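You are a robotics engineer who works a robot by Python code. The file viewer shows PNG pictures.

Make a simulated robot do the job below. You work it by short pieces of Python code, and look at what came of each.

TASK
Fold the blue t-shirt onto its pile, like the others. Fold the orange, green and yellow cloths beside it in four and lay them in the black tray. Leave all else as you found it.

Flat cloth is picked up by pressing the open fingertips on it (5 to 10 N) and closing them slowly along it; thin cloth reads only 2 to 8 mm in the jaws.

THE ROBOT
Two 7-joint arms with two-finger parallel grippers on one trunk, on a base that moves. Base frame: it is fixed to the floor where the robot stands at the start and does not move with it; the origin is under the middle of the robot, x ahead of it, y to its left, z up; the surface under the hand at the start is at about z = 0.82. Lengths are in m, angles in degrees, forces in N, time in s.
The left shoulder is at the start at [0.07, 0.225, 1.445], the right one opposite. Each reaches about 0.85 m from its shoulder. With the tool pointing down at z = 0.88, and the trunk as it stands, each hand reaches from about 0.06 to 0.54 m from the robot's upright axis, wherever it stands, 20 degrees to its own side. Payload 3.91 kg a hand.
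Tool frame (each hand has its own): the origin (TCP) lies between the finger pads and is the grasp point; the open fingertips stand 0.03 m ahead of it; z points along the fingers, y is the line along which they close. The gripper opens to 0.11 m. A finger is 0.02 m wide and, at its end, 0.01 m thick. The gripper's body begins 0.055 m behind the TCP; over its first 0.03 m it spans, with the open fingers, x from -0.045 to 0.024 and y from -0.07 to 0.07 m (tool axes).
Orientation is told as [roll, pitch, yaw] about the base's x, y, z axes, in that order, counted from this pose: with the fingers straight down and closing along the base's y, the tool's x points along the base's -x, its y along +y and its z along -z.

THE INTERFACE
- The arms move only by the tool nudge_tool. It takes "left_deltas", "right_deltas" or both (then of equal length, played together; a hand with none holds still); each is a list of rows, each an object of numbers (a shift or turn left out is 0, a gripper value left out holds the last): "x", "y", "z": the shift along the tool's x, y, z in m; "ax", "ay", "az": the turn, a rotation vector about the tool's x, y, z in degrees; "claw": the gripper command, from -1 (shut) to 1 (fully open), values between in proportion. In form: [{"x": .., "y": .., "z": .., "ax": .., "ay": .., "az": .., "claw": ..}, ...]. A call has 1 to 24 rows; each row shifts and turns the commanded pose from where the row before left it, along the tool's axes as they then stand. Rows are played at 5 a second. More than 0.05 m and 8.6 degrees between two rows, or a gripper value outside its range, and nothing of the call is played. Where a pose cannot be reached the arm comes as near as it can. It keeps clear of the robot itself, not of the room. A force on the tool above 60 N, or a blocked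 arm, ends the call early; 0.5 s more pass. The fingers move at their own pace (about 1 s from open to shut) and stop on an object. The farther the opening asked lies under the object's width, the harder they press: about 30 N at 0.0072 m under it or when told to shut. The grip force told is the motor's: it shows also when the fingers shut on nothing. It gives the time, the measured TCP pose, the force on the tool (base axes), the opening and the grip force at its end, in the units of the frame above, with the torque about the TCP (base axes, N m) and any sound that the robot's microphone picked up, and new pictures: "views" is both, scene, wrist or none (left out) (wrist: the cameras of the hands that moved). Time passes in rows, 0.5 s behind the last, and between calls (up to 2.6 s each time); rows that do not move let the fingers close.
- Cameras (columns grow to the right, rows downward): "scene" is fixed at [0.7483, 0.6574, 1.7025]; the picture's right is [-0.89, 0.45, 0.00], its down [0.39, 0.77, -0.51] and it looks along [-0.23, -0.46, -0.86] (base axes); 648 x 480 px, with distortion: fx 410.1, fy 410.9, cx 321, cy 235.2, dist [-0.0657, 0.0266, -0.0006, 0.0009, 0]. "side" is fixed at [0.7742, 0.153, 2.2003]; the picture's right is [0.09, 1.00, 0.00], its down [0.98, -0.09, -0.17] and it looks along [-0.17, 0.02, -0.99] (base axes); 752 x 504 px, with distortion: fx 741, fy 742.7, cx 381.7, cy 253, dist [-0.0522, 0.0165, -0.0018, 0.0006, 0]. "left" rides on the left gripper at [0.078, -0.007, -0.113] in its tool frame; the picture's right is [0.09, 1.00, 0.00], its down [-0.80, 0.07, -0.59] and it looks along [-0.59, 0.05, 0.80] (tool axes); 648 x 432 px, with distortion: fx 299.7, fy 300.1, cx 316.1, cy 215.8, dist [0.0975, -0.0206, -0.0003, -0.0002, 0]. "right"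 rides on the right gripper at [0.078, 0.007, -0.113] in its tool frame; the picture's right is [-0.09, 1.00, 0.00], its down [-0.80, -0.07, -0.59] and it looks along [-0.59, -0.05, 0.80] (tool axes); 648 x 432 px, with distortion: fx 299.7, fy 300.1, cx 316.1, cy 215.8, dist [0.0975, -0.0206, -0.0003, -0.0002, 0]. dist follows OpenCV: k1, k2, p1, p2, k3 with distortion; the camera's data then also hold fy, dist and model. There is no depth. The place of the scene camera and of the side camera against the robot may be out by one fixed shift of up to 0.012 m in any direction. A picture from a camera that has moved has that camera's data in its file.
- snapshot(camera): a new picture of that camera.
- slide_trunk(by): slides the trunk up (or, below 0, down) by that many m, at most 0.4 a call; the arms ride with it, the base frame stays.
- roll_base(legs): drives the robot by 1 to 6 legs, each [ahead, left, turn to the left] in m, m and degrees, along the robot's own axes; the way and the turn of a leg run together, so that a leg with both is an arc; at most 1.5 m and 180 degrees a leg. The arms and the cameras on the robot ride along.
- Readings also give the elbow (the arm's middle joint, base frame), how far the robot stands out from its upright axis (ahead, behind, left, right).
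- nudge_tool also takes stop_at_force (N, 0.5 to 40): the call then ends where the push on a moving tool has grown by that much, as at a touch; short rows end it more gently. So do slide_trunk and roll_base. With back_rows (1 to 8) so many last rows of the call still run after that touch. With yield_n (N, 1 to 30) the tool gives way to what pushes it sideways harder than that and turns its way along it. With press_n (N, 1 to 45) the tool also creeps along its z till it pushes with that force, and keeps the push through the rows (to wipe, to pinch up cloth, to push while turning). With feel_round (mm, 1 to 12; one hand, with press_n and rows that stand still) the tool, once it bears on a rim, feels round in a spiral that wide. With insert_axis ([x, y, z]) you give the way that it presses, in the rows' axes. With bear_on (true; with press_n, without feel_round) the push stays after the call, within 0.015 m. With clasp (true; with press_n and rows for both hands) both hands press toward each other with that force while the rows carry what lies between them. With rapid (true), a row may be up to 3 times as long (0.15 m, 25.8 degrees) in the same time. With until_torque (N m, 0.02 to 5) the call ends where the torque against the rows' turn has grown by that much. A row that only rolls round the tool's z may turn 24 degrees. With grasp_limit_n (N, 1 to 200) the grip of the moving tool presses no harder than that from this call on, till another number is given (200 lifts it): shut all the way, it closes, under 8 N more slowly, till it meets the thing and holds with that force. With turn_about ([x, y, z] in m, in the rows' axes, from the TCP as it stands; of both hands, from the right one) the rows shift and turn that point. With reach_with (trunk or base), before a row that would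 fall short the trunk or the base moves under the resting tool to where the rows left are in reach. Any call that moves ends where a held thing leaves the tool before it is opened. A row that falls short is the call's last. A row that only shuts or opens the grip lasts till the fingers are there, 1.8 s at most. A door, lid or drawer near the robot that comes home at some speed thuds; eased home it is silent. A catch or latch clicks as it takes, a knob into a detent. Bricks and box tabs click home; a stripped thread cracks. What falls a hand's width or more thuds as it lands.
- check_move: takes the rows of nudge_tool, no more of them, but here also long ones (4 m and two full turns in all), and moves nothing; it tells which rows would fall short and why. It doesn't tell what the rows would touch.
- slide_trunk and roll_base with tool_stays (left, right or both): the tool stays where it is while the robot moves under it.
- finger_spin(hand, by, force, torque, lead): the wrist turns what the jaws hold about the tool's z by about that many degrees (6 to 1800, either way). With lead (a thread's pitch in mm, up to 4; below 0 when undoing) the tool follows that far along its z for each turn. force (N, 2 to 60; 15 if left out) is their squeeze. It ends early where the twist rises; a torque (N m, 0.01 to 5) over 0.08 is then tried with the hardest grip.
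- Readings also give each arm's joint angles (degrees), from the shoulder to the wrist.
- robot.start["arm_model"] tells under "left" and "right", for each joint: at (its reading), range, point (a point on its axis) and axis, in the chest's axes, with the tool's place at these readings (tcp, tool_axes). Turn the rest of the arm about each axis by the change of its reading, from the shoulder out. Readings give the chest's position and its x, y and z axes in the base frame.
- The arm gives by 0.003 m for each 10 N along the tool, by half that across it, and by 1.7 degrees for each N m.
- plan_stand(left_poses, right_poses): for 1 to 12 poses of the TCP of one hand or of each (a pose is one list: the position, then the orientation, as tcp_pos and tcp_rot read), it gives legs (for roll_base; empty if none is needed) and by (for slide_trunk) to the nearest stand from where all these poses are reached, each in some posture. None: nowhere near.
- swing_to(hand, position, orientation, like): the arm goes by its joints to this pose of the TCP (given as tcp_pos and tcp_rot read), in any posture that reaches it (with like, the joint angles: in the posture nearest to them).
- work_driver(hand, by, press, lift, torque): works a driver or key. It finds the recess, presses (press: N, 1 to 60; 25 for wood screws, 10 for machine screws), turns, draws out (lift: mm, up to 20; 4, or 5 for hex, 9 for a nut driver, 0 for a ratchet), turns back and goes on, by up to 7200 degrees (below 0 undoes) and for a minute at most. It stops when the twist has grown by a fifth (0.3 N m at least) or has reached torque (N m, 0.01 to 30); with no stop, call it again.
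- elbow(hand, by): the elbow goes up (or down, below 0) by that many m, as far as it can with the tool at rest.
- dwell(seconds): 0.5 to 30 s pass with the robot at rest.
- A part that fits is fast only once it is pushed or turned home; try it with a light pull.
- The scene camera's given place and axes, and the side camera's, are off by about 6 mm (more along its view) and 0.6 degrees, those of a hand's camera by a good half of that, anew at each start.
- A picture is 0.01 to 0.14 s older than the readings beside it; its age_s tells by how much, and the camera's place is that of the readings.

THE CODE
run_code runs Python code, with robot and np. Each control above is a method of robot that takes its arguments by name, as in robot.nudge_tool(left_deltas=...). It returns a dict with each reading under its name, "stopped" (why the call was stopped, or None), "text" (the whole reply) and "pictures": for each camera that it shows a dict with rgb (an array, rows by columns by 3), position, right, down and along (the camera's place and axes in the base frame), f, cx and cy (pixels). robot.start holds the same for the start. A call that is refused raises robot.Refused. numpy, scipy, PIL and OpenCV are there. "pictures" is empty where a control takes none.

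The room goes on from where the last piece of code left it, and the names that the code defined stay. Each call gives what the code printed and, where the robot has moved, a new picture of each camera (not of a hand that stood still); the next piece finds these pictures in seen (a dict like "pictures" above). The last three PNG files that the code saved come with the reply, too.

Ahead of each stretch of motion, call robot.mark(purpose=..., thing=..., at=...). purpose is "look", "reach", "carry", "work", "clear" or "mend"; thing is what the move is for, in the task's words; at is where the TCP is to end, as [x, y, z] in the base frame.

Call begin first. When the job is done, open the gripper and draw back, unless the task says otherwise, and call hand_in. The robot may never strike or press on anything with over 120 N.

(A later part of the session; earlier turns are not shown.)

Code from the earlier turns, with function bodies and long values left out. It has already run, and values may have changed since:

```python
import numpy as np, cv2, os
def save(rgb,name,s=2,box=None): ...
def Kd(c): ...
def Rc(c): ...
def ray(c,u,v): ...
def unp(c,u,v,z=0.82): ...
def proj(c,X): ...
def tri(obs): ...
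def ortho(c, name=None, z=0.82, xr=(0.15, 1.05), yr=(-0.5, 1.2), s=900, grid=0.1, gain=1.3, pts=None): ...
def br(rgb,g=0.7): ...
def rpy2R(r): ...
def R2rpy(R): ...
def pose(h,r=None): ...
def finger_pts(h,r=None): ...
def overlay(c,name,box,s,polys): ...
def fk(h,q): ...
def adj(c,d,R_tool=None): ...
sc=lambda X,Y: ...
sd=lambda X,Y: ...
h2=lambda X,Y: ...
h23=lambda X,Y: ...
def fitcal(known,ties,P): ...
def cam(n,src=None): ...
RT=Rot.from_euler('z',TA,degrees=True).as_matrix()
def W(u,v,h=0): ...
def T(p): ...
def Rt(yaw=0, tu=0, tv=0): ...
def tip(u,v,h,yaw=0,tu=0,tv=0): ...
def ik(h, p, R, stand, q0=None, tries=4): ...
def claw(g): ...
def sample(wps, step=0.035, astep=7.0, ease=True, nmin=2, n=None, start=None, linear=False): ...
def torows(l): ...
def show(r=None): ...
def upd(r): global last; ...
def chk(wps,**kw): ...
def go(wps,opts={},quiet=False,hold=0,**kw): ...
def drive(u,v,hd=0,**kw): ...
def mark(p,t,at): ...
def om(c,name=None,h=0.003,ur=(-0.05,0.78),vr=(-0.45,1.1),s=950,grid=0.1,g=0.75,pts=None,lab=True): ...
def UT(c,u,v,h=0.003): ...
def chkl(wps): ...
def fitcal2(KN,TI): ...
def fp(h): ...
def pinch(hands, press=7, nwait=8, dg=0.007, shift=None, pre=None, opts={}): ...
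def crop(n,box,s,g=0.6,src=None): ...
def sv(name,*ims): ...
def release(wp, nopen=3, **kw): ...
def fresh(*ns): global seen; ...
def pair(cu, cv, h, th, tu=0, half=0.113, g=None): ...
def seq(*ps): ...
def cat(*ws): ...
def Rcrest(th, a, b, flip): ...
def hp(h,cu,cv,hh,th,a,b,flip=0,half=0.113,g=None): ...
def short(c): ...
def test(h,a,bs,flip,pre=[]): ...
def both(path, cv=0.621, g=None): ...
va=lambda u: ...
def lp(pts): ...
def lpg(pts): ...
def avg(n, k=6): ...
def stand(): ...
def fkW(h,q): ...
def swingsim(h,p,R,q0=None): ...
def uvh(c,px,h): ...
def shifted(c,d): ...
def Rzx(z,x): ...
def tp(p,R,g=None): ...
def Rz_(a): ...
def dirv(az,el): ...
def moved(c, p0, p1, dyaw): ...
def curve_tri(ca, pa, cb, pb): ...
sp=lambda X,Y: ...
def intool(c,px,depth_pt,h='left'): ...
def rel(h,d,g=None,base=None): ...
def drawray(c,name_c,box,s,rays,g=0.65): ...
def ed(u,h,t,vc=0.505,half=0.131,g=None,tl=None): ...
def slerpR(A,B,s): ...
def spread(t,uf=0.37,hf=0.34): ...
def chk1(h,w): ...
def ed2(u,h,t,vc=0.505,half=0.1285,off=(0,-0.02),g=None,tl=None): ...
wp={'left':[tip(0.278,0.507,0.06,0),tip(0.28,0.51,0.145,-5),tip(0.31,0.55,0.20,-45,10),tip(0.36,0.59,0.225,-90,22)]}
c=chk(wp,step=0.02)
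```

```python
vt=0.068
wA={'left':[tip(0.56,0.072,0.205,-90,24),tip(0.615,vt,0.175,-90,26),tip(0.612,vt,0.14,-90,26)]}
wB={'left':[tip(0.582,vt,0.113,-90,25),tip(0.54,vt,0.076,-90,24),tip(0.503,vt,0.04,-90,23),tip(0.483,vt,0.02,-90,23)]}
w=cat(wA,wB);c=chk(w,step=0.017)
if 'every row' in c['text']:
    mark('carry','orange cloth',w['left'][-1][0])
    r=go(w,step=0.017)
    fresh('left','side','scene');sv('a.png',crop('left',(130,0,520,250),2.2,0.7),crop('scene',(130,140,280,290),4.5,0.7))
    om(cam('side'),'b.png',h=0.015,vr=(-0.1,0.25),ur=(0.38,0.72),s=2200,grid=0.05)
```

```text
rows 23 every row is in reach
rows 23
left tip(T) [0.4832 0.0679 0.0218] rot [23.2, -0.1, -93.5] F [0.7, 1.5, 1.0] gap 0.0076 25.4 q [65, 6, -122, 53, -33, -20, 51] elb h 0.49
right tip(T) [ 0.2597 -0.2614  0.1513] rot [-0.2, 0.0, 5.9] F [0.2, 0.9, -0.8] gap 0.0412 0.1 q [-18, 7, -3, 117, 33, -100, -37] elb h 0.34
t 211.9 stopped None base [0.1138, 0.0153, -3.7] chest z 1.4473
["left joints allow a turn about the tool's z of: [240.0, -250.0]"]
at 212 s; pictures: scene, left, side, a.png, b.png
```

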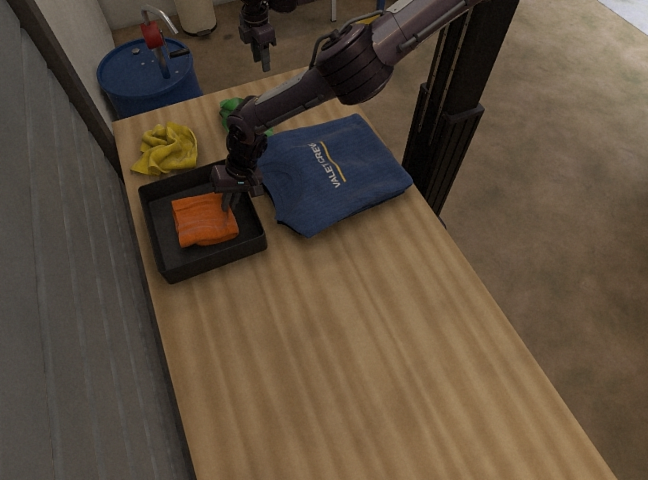

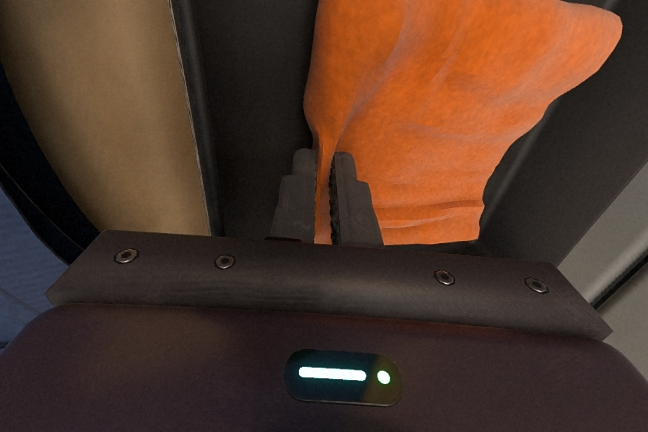

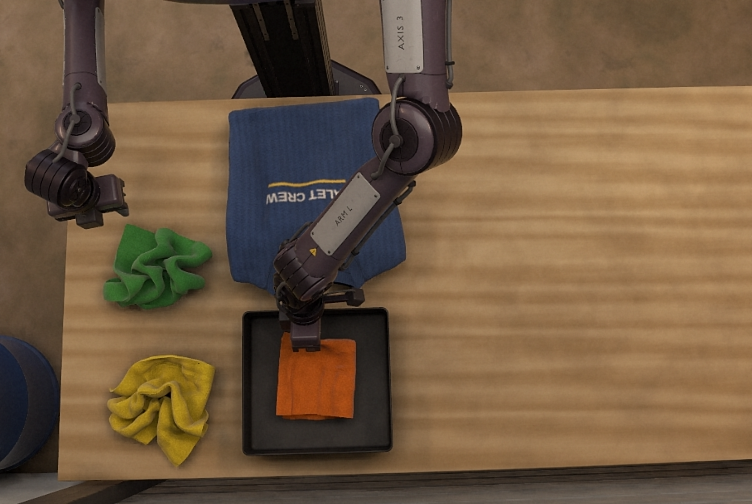

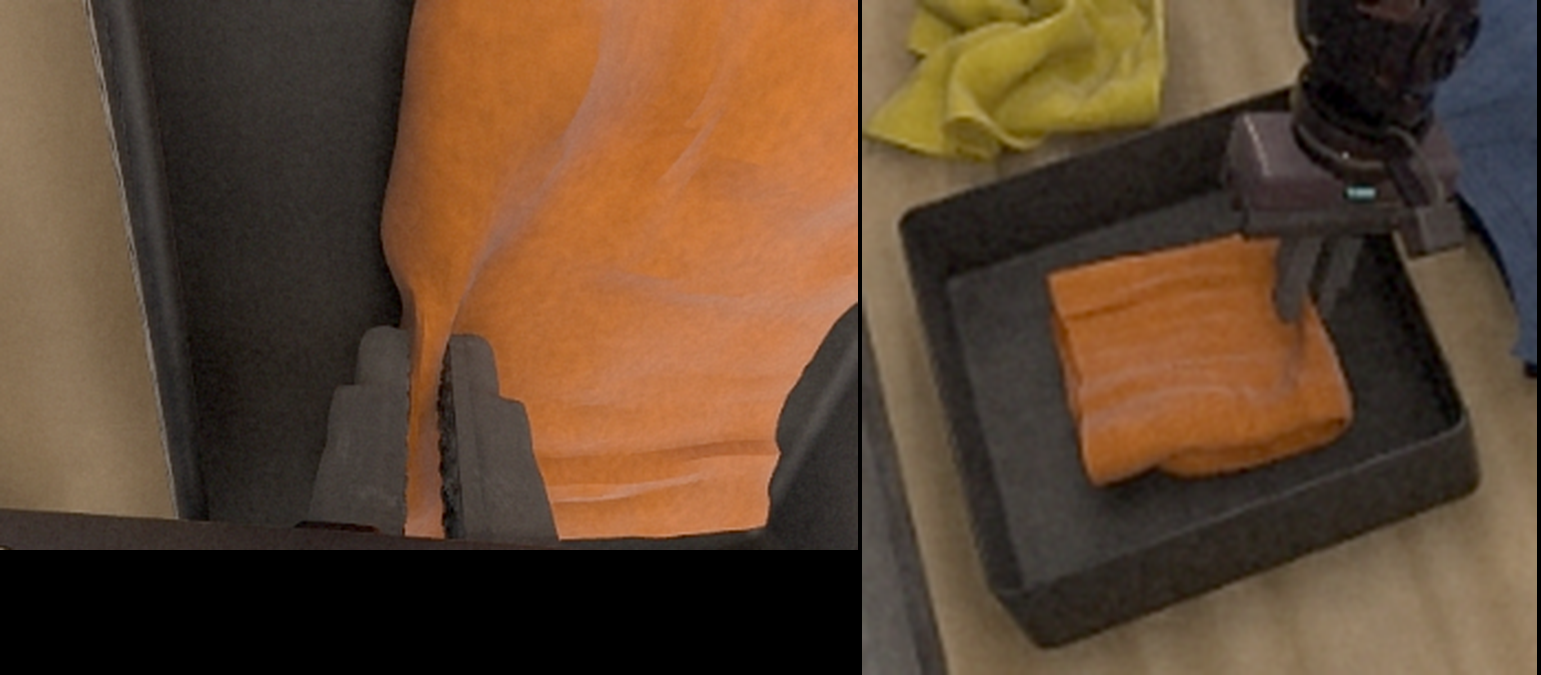

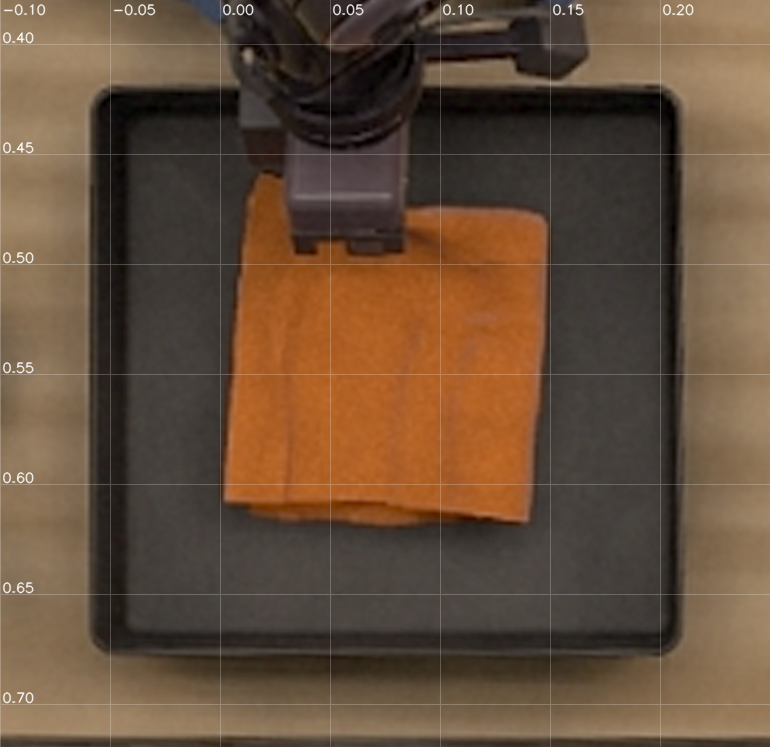

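```python
wp={'left':[(*tip(0.48,vt,0.028,-90,21),0.032),(*tip(0.467,vt,0.06,-90,21),0.036),(*tip(0.45,0.10,0.115,-85,18),0.04)]}
c=chkl(wp)
if 'every row' in c['text']:
    mark('clear','orange cloth',wp['left'][-1][0])
    r=release(wp,nopen=2,step=0.02)
    fresh('left');avg('side',3);avg('scene',4);sv('a.png',crop('left',(200,0,560,250),2.2,0.7),crop('scene',(160,180,260,260),8,0.7))
    om(cam('side'),'b.png',h=0.015,vr=(-0.1,0.25),ur=(0.38,0.72),s=2200,grid=0.05)
```

```text
every row is in reach
left tip(T) [0.4501 0.1004 0.1149] rot [17.9, -1.3, -89.0] F [-0.4, 0.2, -1.4] gap 0.0395 0.0 q [78, 20, -118, 80, -48, -22, 63] elb h 0.56
right tip(T) [ 0.2597 -0.2611  0.1513] rot [-0.2, 0.0, 5.9] F [0.3, 1.1, -0.7] gap 0.0412 0.0 q [-18, 7, -3, 117, 33, -100, -37] elb h 0.34
t 214.0 stopped None base [0.1138, 0.0153, -3.7] chest z 1.4463
at 214 s; pictures: scene, left, side, a.png, b.png
```

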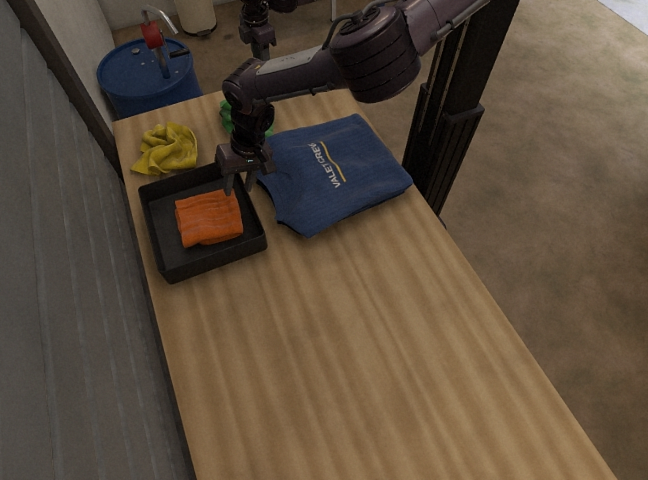

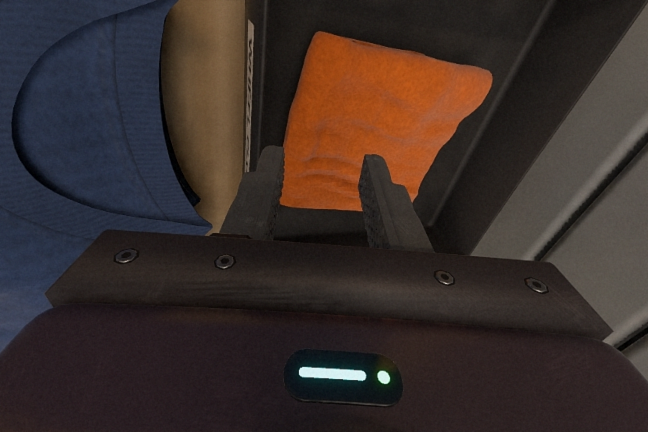

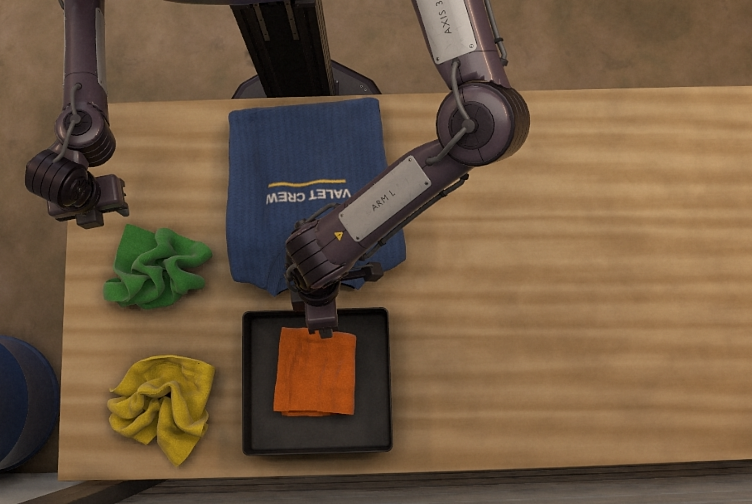

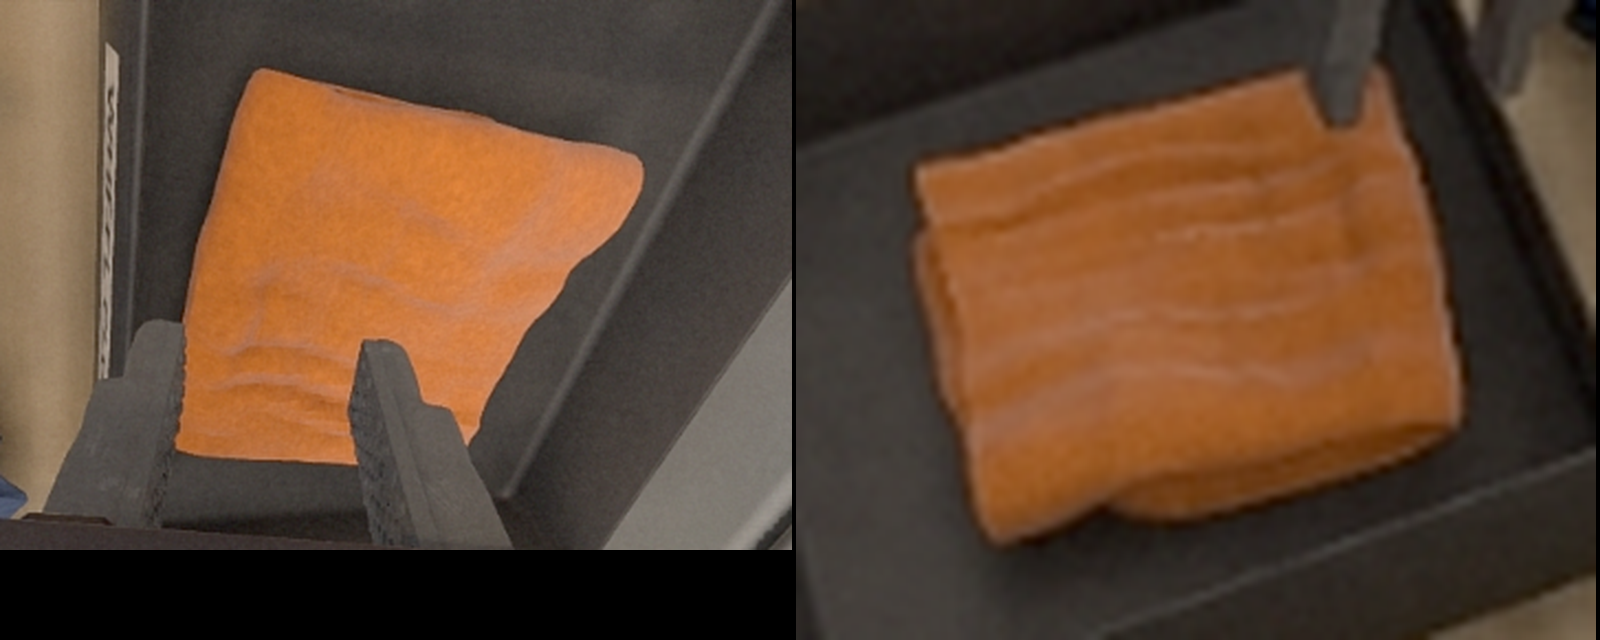

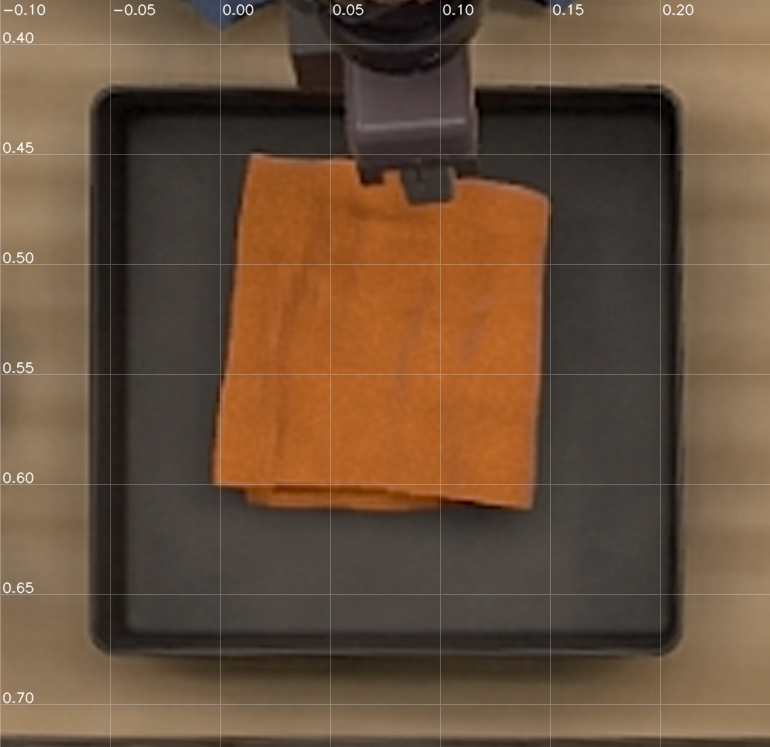

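```python
avg('left',5);cl=cam('left');s1=cam('side');c1_=cam('scene')
for n,ob in dict(farL=[(s1,353.5,414.5),(c1_,184,247),(cl,491,74)],nearL=[(s1,356,336),(c1_,242.5,232),(cl,319,32)],farR=[(s1,273.5,410),(c1_,175,201)],nearR=[(s1,281,327),(c1_,232,188),(cl,281,205)],low=[(c1_,199,242.5),(cl,424,55)]).items():
    X,e=tri(ob);print(n,T(X).round(3),np.round(e,4))
sv('a.png',crop('left',(300,20,510,130),7,0.8))
sv('b.png',crop('side',(262,385,372,430),13,0.8))
```

```text
farL [0.611 0.142 0.037] [0.0005 0.0034 0.0037]
nearL [0.471 0.15  0.02 ] [0.0005 0.0021 0.0022]
farR [ 0.599 -0.     0.03 ] [0. 0.]
nearR [0.454 0.017 0.03 ] [0.003  0.0029 0.0035]
low [0.572 0.138 0.012] [0.0065 0.0065]
at 214 s; pictures: a.png, b.png
```

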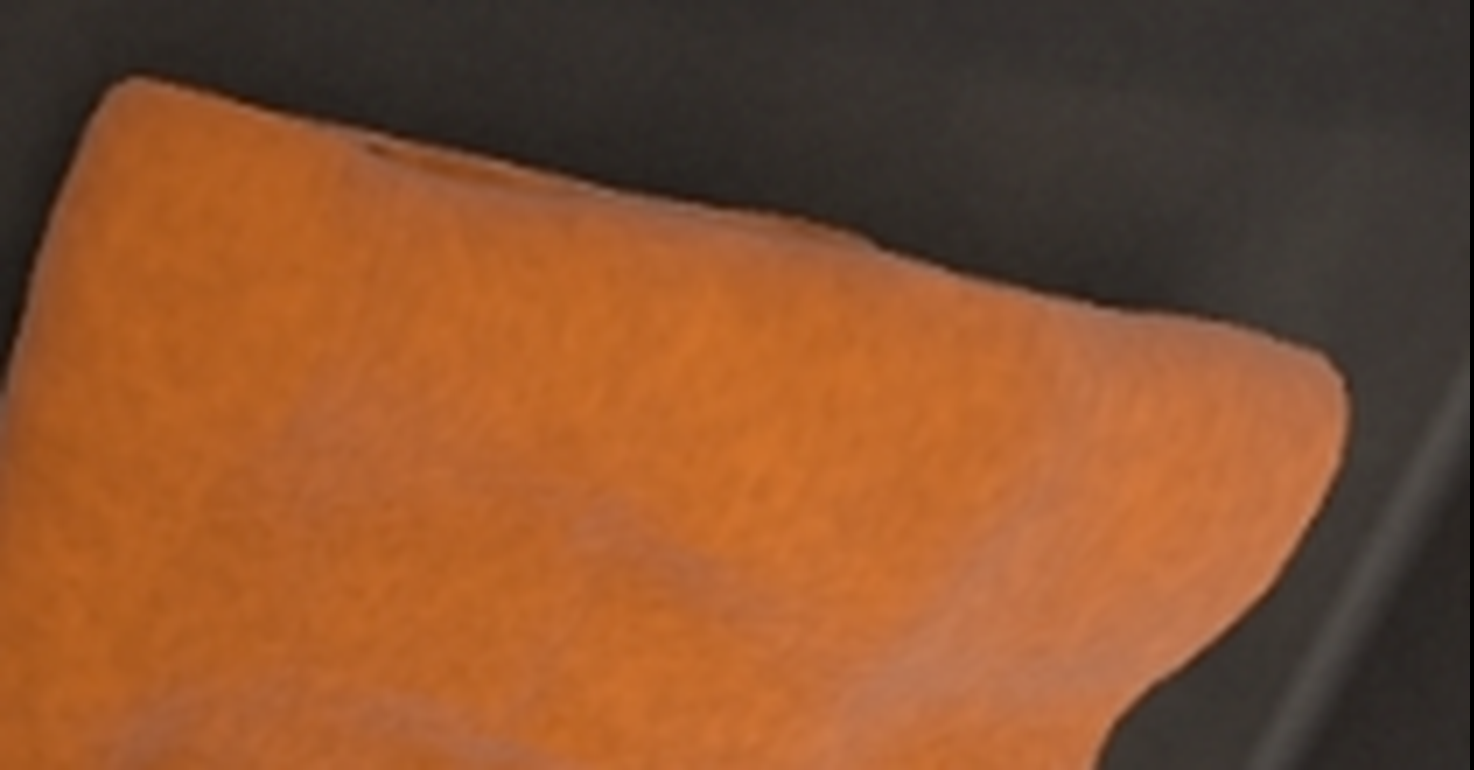

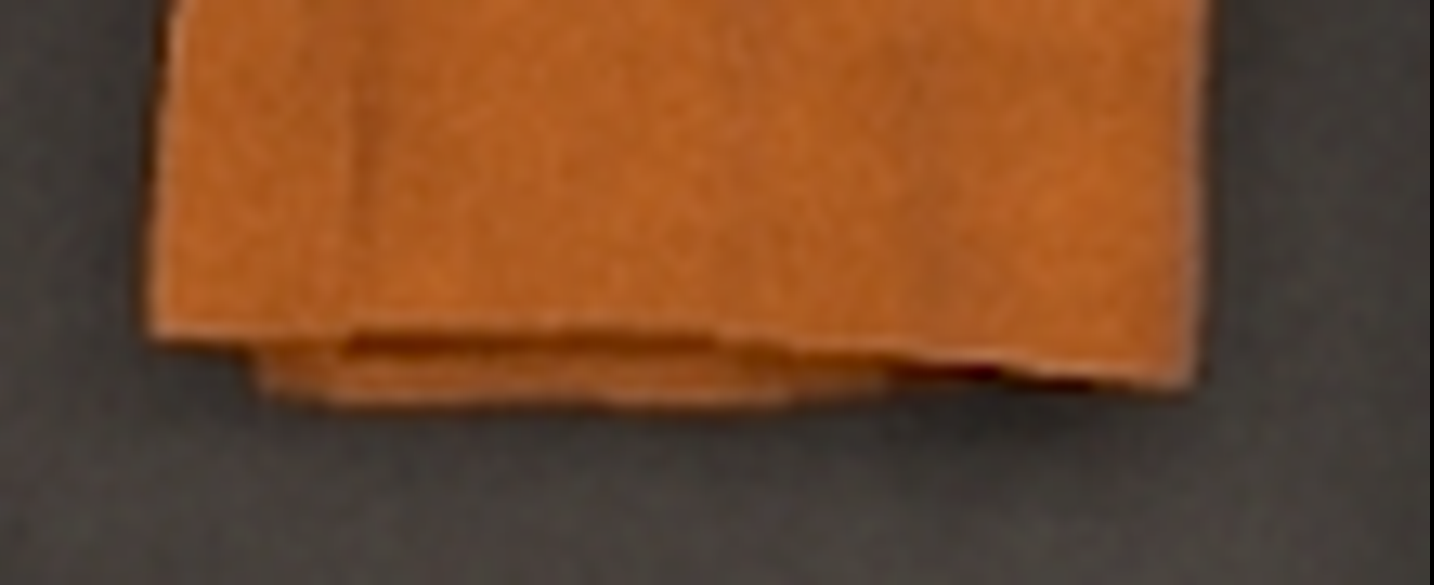

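```python
Rg=Rt(-3,15,-12)
wp={'left':[tp((0.49,0.12,0.10),slerpR(pose('left')[1],Rg,0.6),0.048),tp((0.528,0.131,0.06),Rg,0.048),tp((0.532,0.129,0.03),Rg,0.048)]}
c=chk(wp);c2_=chkl(cat(wp,{'left':[tp((0.535,0.112,0.008),Rg),tp((0.535,0.09,0.09),Rg)]}))
if 'every row' in c['text'] and 'every row' in c2_['text']:
    mark('mend','orange cloth',wp['left'][-1][0])
    r=go(wp,step=0.025)
    fresh('left','scene');sv('a.png',crop('left',(130,0,520,250),2.2,0.7),crop('scene',(140,150,280,280),5,0.7))
```

```text
rows 15 every row is in reach
every row is in reach
rows 15
left tip(T) [0.5315 0.1289 0.0302] rot [-11.6, -15.1, -5.0] F [-1.6, -0.1, -1.1] gap 0.0465 0.1 q [57, 12, -91, 33, -40, -3, 103] elb h 0.46
right tip(T) [ 0.2596 -0.261   0.1514] rot [-0.2, 0.0, 5.9] F [0.3, 1.0, -0.8] gap 0.0412 0.1 q [-18, 7, -3, 117, 33, -100, -37] elb h 0.34
t 218.2 stopped None base [0.1138, 0.0153, -3.7] chest z 1.4473
["left joints allow a turn about the tool's z of: [320.0, -180.0]"]
at 218 s; pictures: scene, left, side, a.png
```

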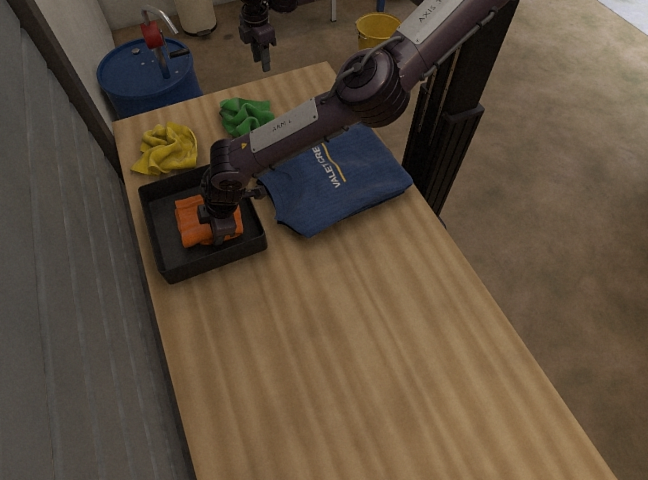

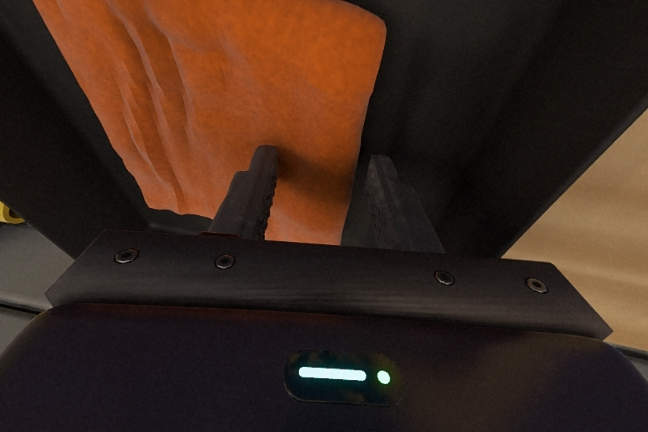

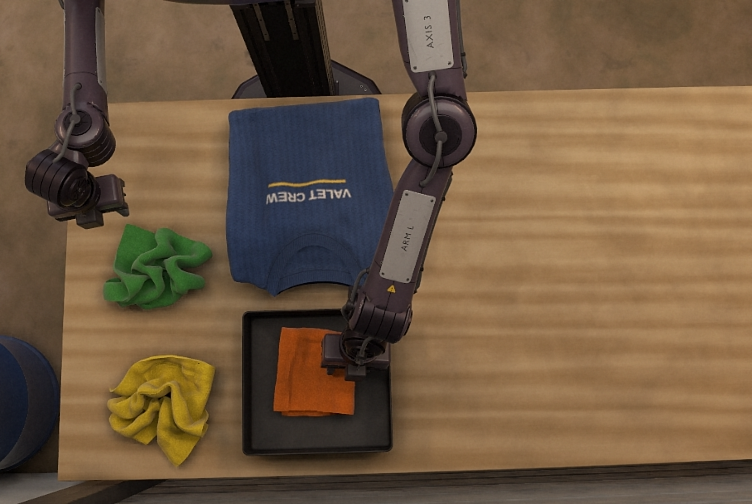

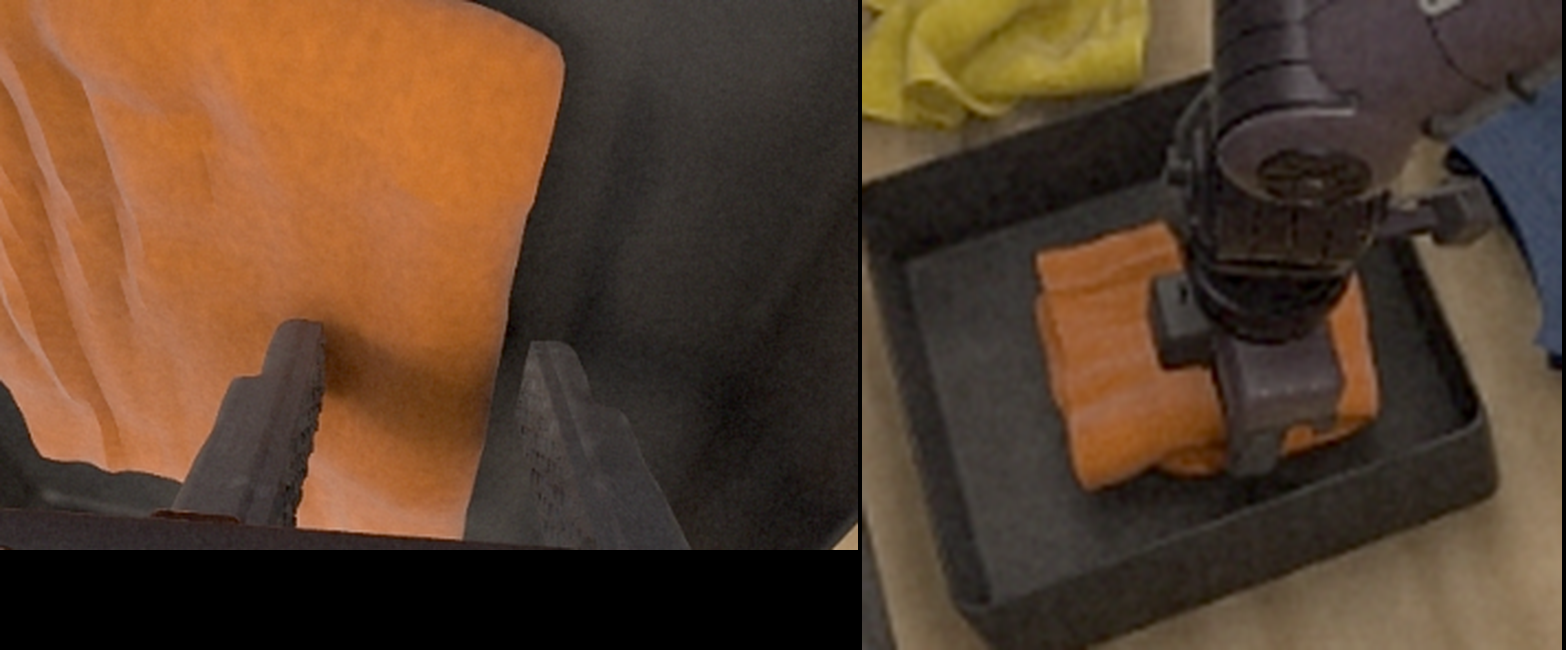

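```python
r=pinch(['left'],press=6,nwait=8,pre={'left':RT@[0,0.007,-0.010]},shift={'left':RT@[0,-0.016,0]})
fresh('left','scene');sv('a.png',crop('left',(130,0,520,250),2.2,0.7),crop('scene',(140,150,280,280),5,0.7))
```

```text
left tip(T) [0.5354 0.12   0.0177] rot [-11.4, -15.4, -4.9] F [1.0, 3.5, 7.4] gap 0.0092 30.1 q [56, 5, -91, 21, -39, 0, 100] elb h 0.46
right tip(T) [ 0.2595 -0.2611  0.1514] rot [-0.2, 0.0, 5.9] F [-0.2, 1.2, -0.8] gap 0.0412 0.1 q [-18, 7, -3, 117, 33, -100, -37] elb h 0.34
t 221.8 stopped None base [0.1138, 0.0153, -3.7] chest z 1.4473
["left joints allow a turn about the tool's z of: [320.0, -190.0]"]
at 222 s; pictures: scene, left, side, a.png
```

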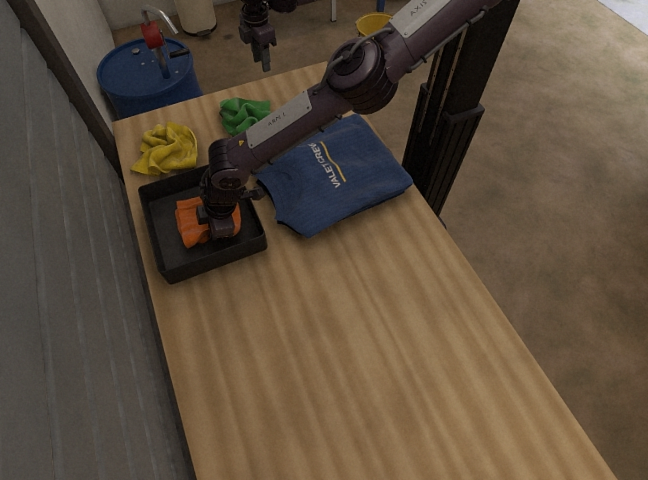

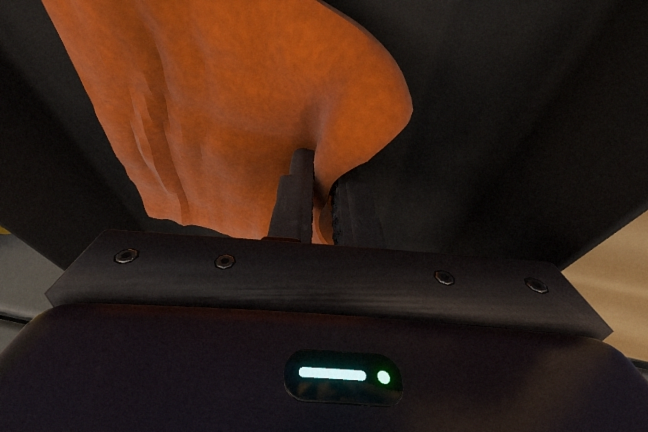

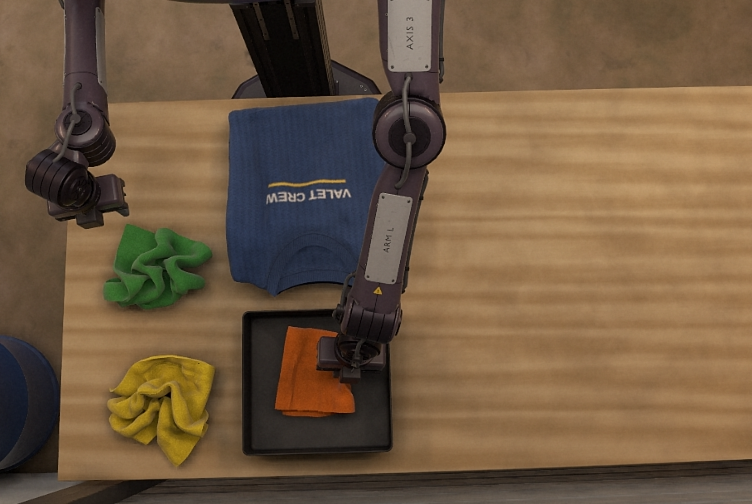

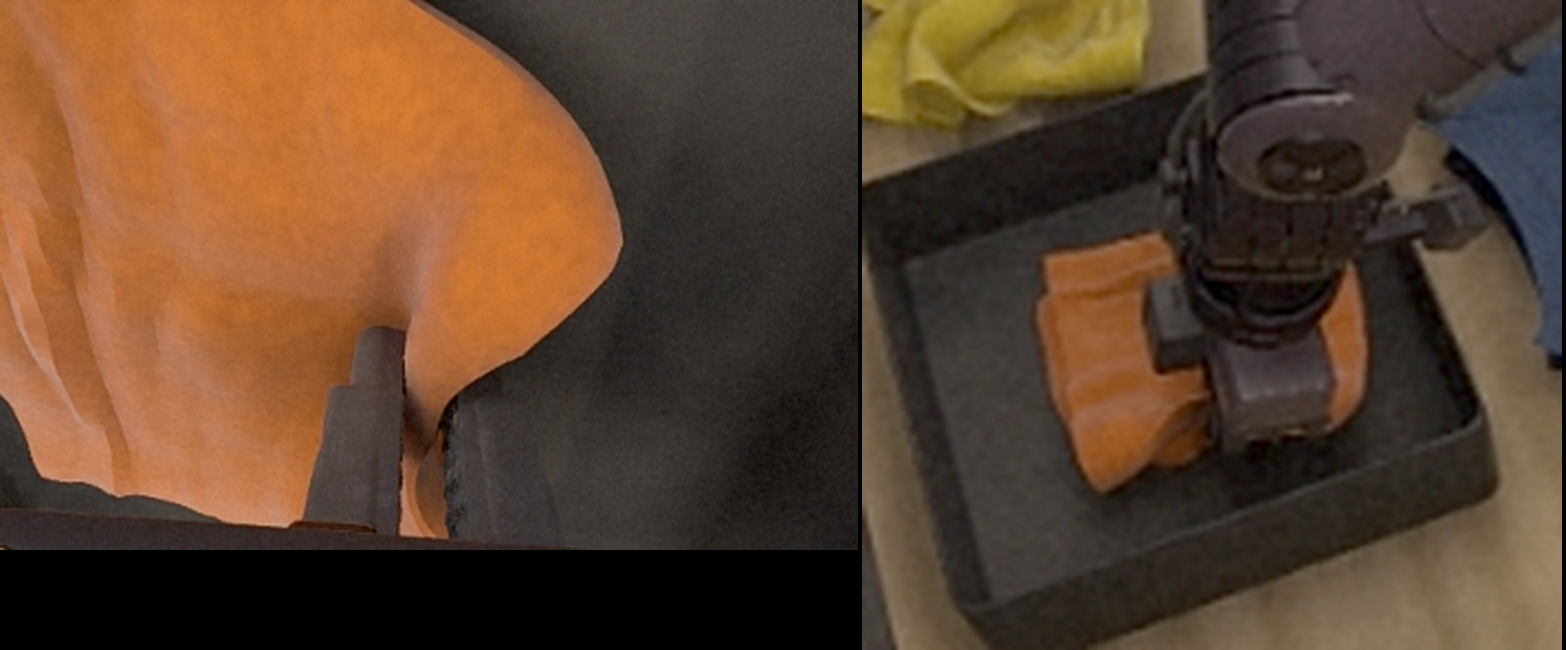

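```python
mark('mend','orange cloth',tp((0.535,0.10,0.09),Rg)[0])
r=go({'left':[tp((0.535,0.118,0.05),Rg),tp((0.535,0.10,0.09),Rg)]},step=0.014)
fresh('left');avg('scene',3);avg('side',3);sv('a.png',crop('left',(130,0,520,250),2.0,0.7),crop('scene',(150,170,270,270),6.5,0.6))
sv('b.png',crop('side',(255,310,395,440),7,0.7))
```

```text
rows 7
left tip(T) [0.5326 0.0992 0.0863] rot [-11.8, -15.4, -5.4] F [-0.7, 0.9, -0.6] gap 0.0081 26.2 q [59, 17, -86, 48, -47, -12, 107] elb h 0.48
right tip(T) [ 0.2597 -0.2611  0.1538] rot [-0.2, 0.0, 5.9] F [0.2, 1.4, -0.9] gap 0.0412 0.0 q [-18, 7, -3, 117, 33, -100, -37] elb h 0.34
t 224.2 stopped None base [0.1138, 0.0153, -3.7] chest z 1.4473
["left joints allow a turn about the tool's z of: [320.0, -170.0]"]
at 224 s; pictures: scene, left, side, a.png, b.png
```

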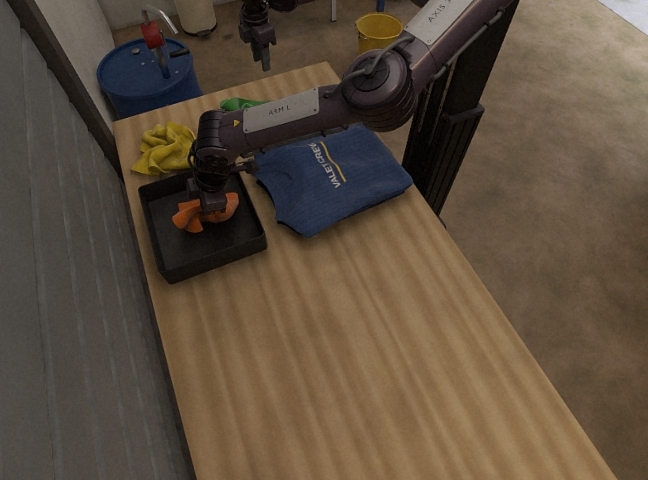

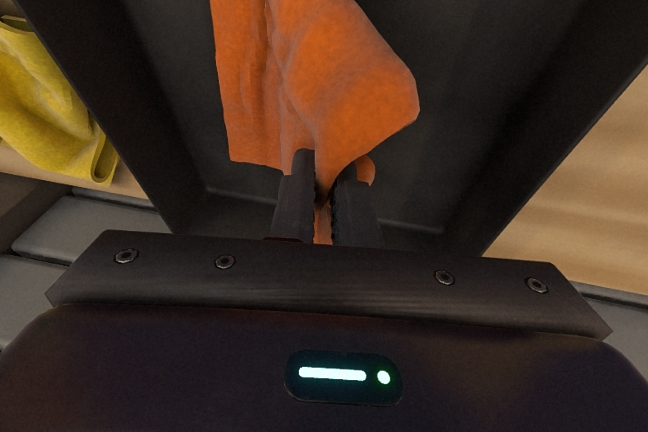

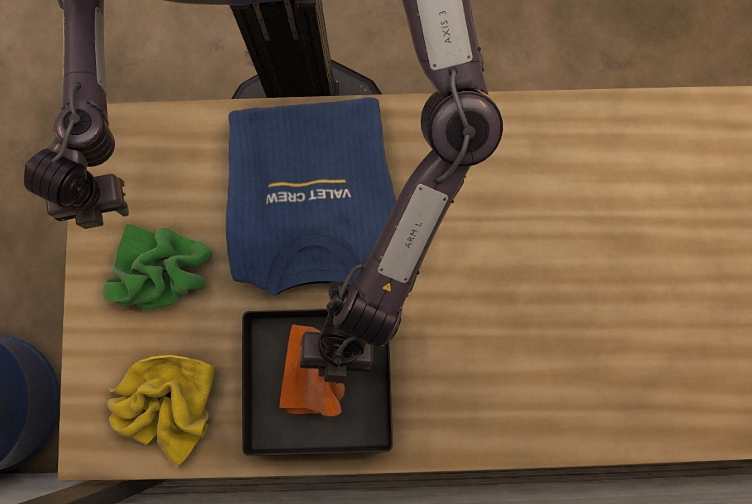

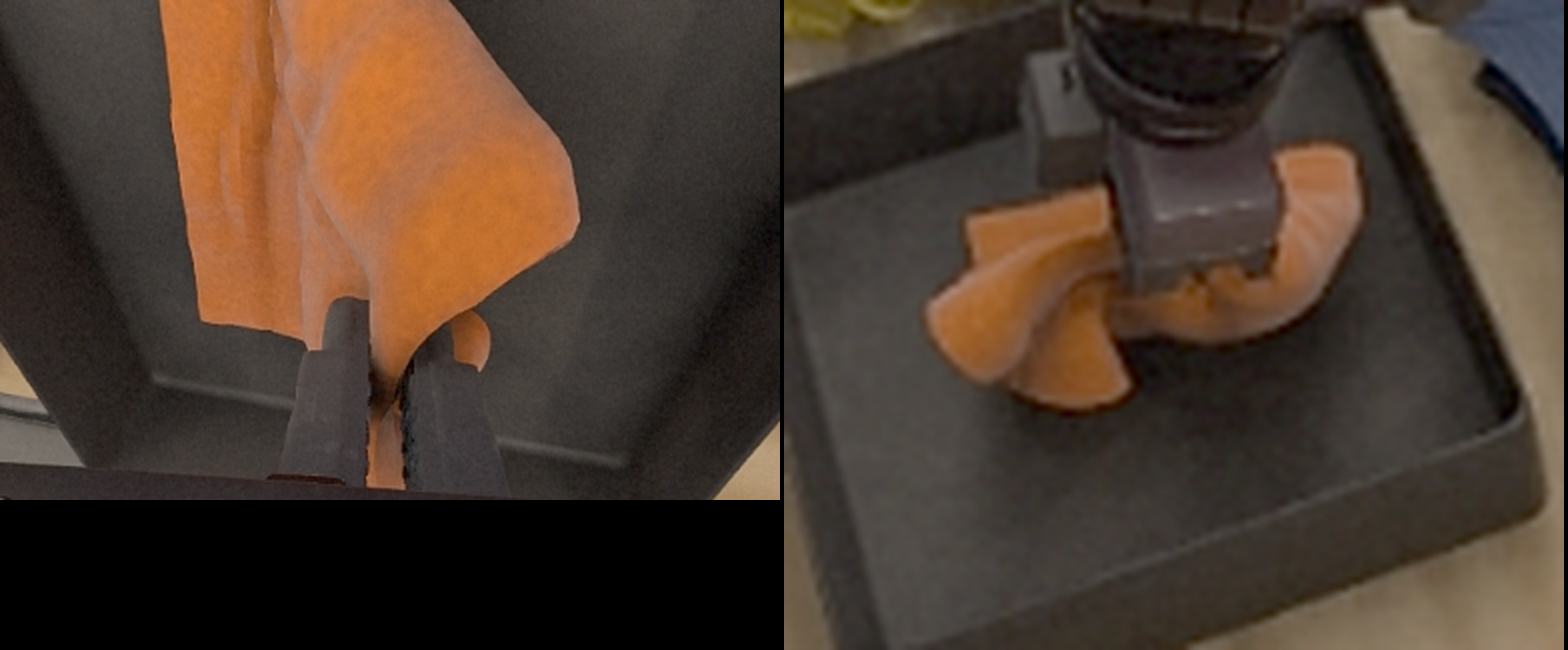

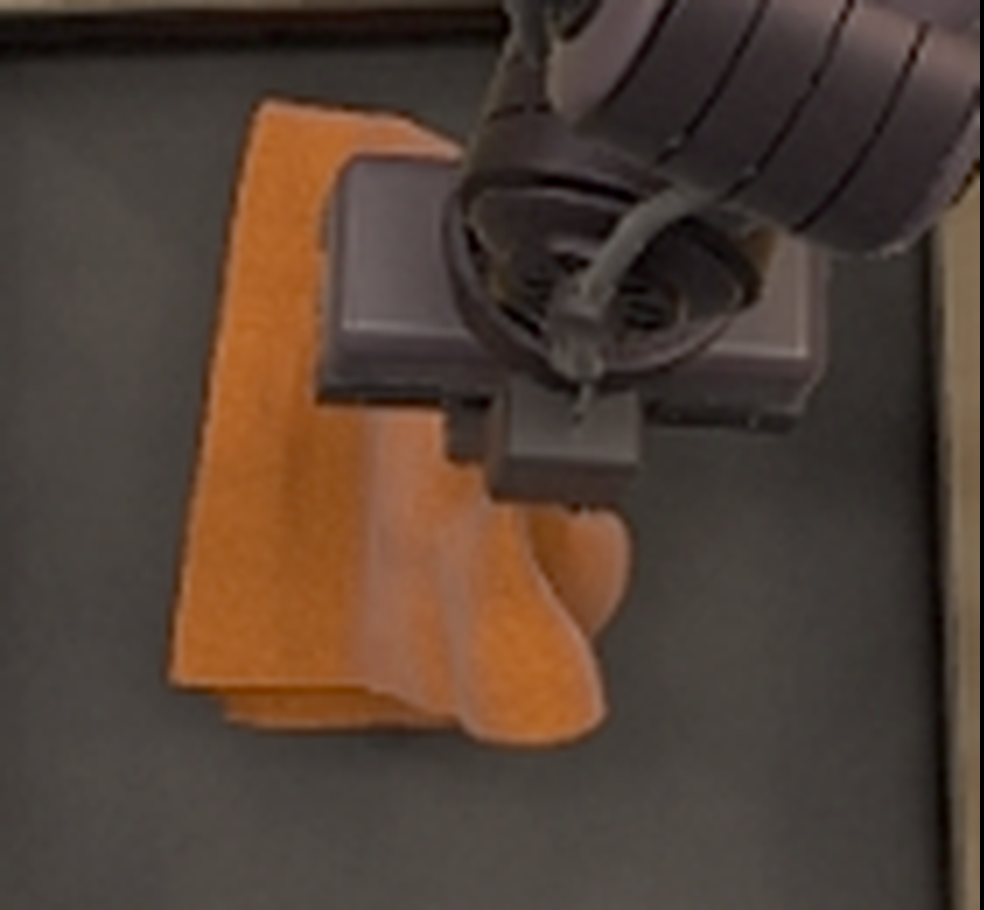

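```python
cl=cam('left');s1=cam('side');c1_=cam('scene')
for n,ob in dict(lowtip=[(s1,343.5,385),(c1_,202.5,229.5),(cl,373,166)],up=[(s1,340,413),(c1_,181,228.5)],nearL=[(c1_,224,217),(cl,418,112)]).items():
    X,e=tri(ob);print(n,T(X).round(3),np.round(e,4))
avg('scene',10);sv('a.png',crop('scene',(165,190,225,240),16,0.7))
```

```text
lowtip [0.557 0.126 0.051] [0.0016 0.0018 0.0008]
up [0.602 0.12  0.074] [0.0035 0.0035]
nearL [0.498 0.137 0.084] [0.0007 0.0007]
at 224 s; pictures: a.png
```

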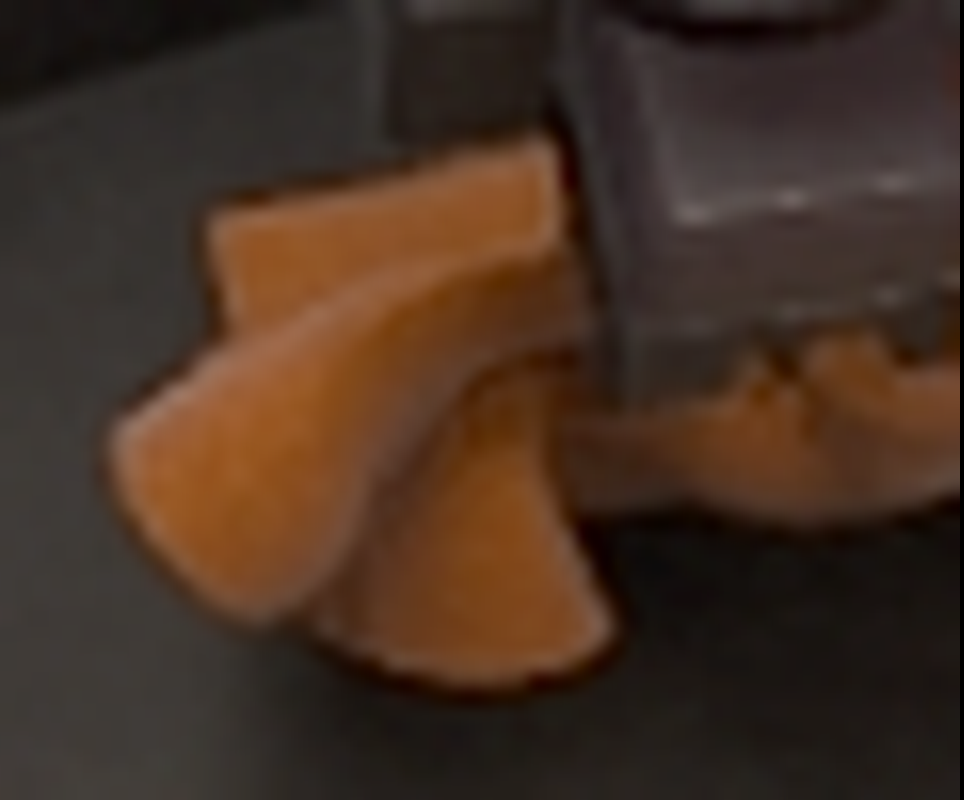

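```python
r=go({'left':[tp((0.546,0.112,0.066),Rg),tp((0.55,0.123,0.043),Rg),tp((0.535,0.126,0.022),Rg)]},step=0.011,quiet=True)
if not r['stopped']:
    mark('clear','orange cloth',tp((0.47,0.17,0.12),Rg)[0])
    wp={'left':[tp((0.535,0.138,0.026),Rg,0.05),tp((0.528,0.146,0.06),Rg,0.05),tp((0.47,0.17,0.125),Rt(-25,15,-8),0.045)]}
    r=release(wp,nopen=3,step=0.02)
fresh('left');avg('scene',4);avg('side',3);sv('a.png',crop('left',(130,0,520,250),2.0,0.7),crop('scene',(160,180,260,260),8,0.7))
sv('b.png',crop('side',(255,310,395,440),7,0.7))
```

```text
left tip(T) [0.4692 0.1712 0.1247] rot [-1.3, -17.0, -28.3] F [-0.4, -0.1, -1.5] gap 0.0468 0.0 q [63, 38, -91, 78, -50, -19, 97] elb h 0.51
right tip(T) [ 0.2598 -0.2606  0.1538] rot [-0.3, 0.0, 5.9] F [0.0, 0.9, -1.5] gap 0.0412 0.0 q [-18, 7, -3, 117, 33, -100, -37] elb h 0.34
t 229.1 stopped None base [0.1138, 0.0153, -3.7] chest z 1.4473
at 229 s; pictures: scene, left, side, a.png, b.png
```

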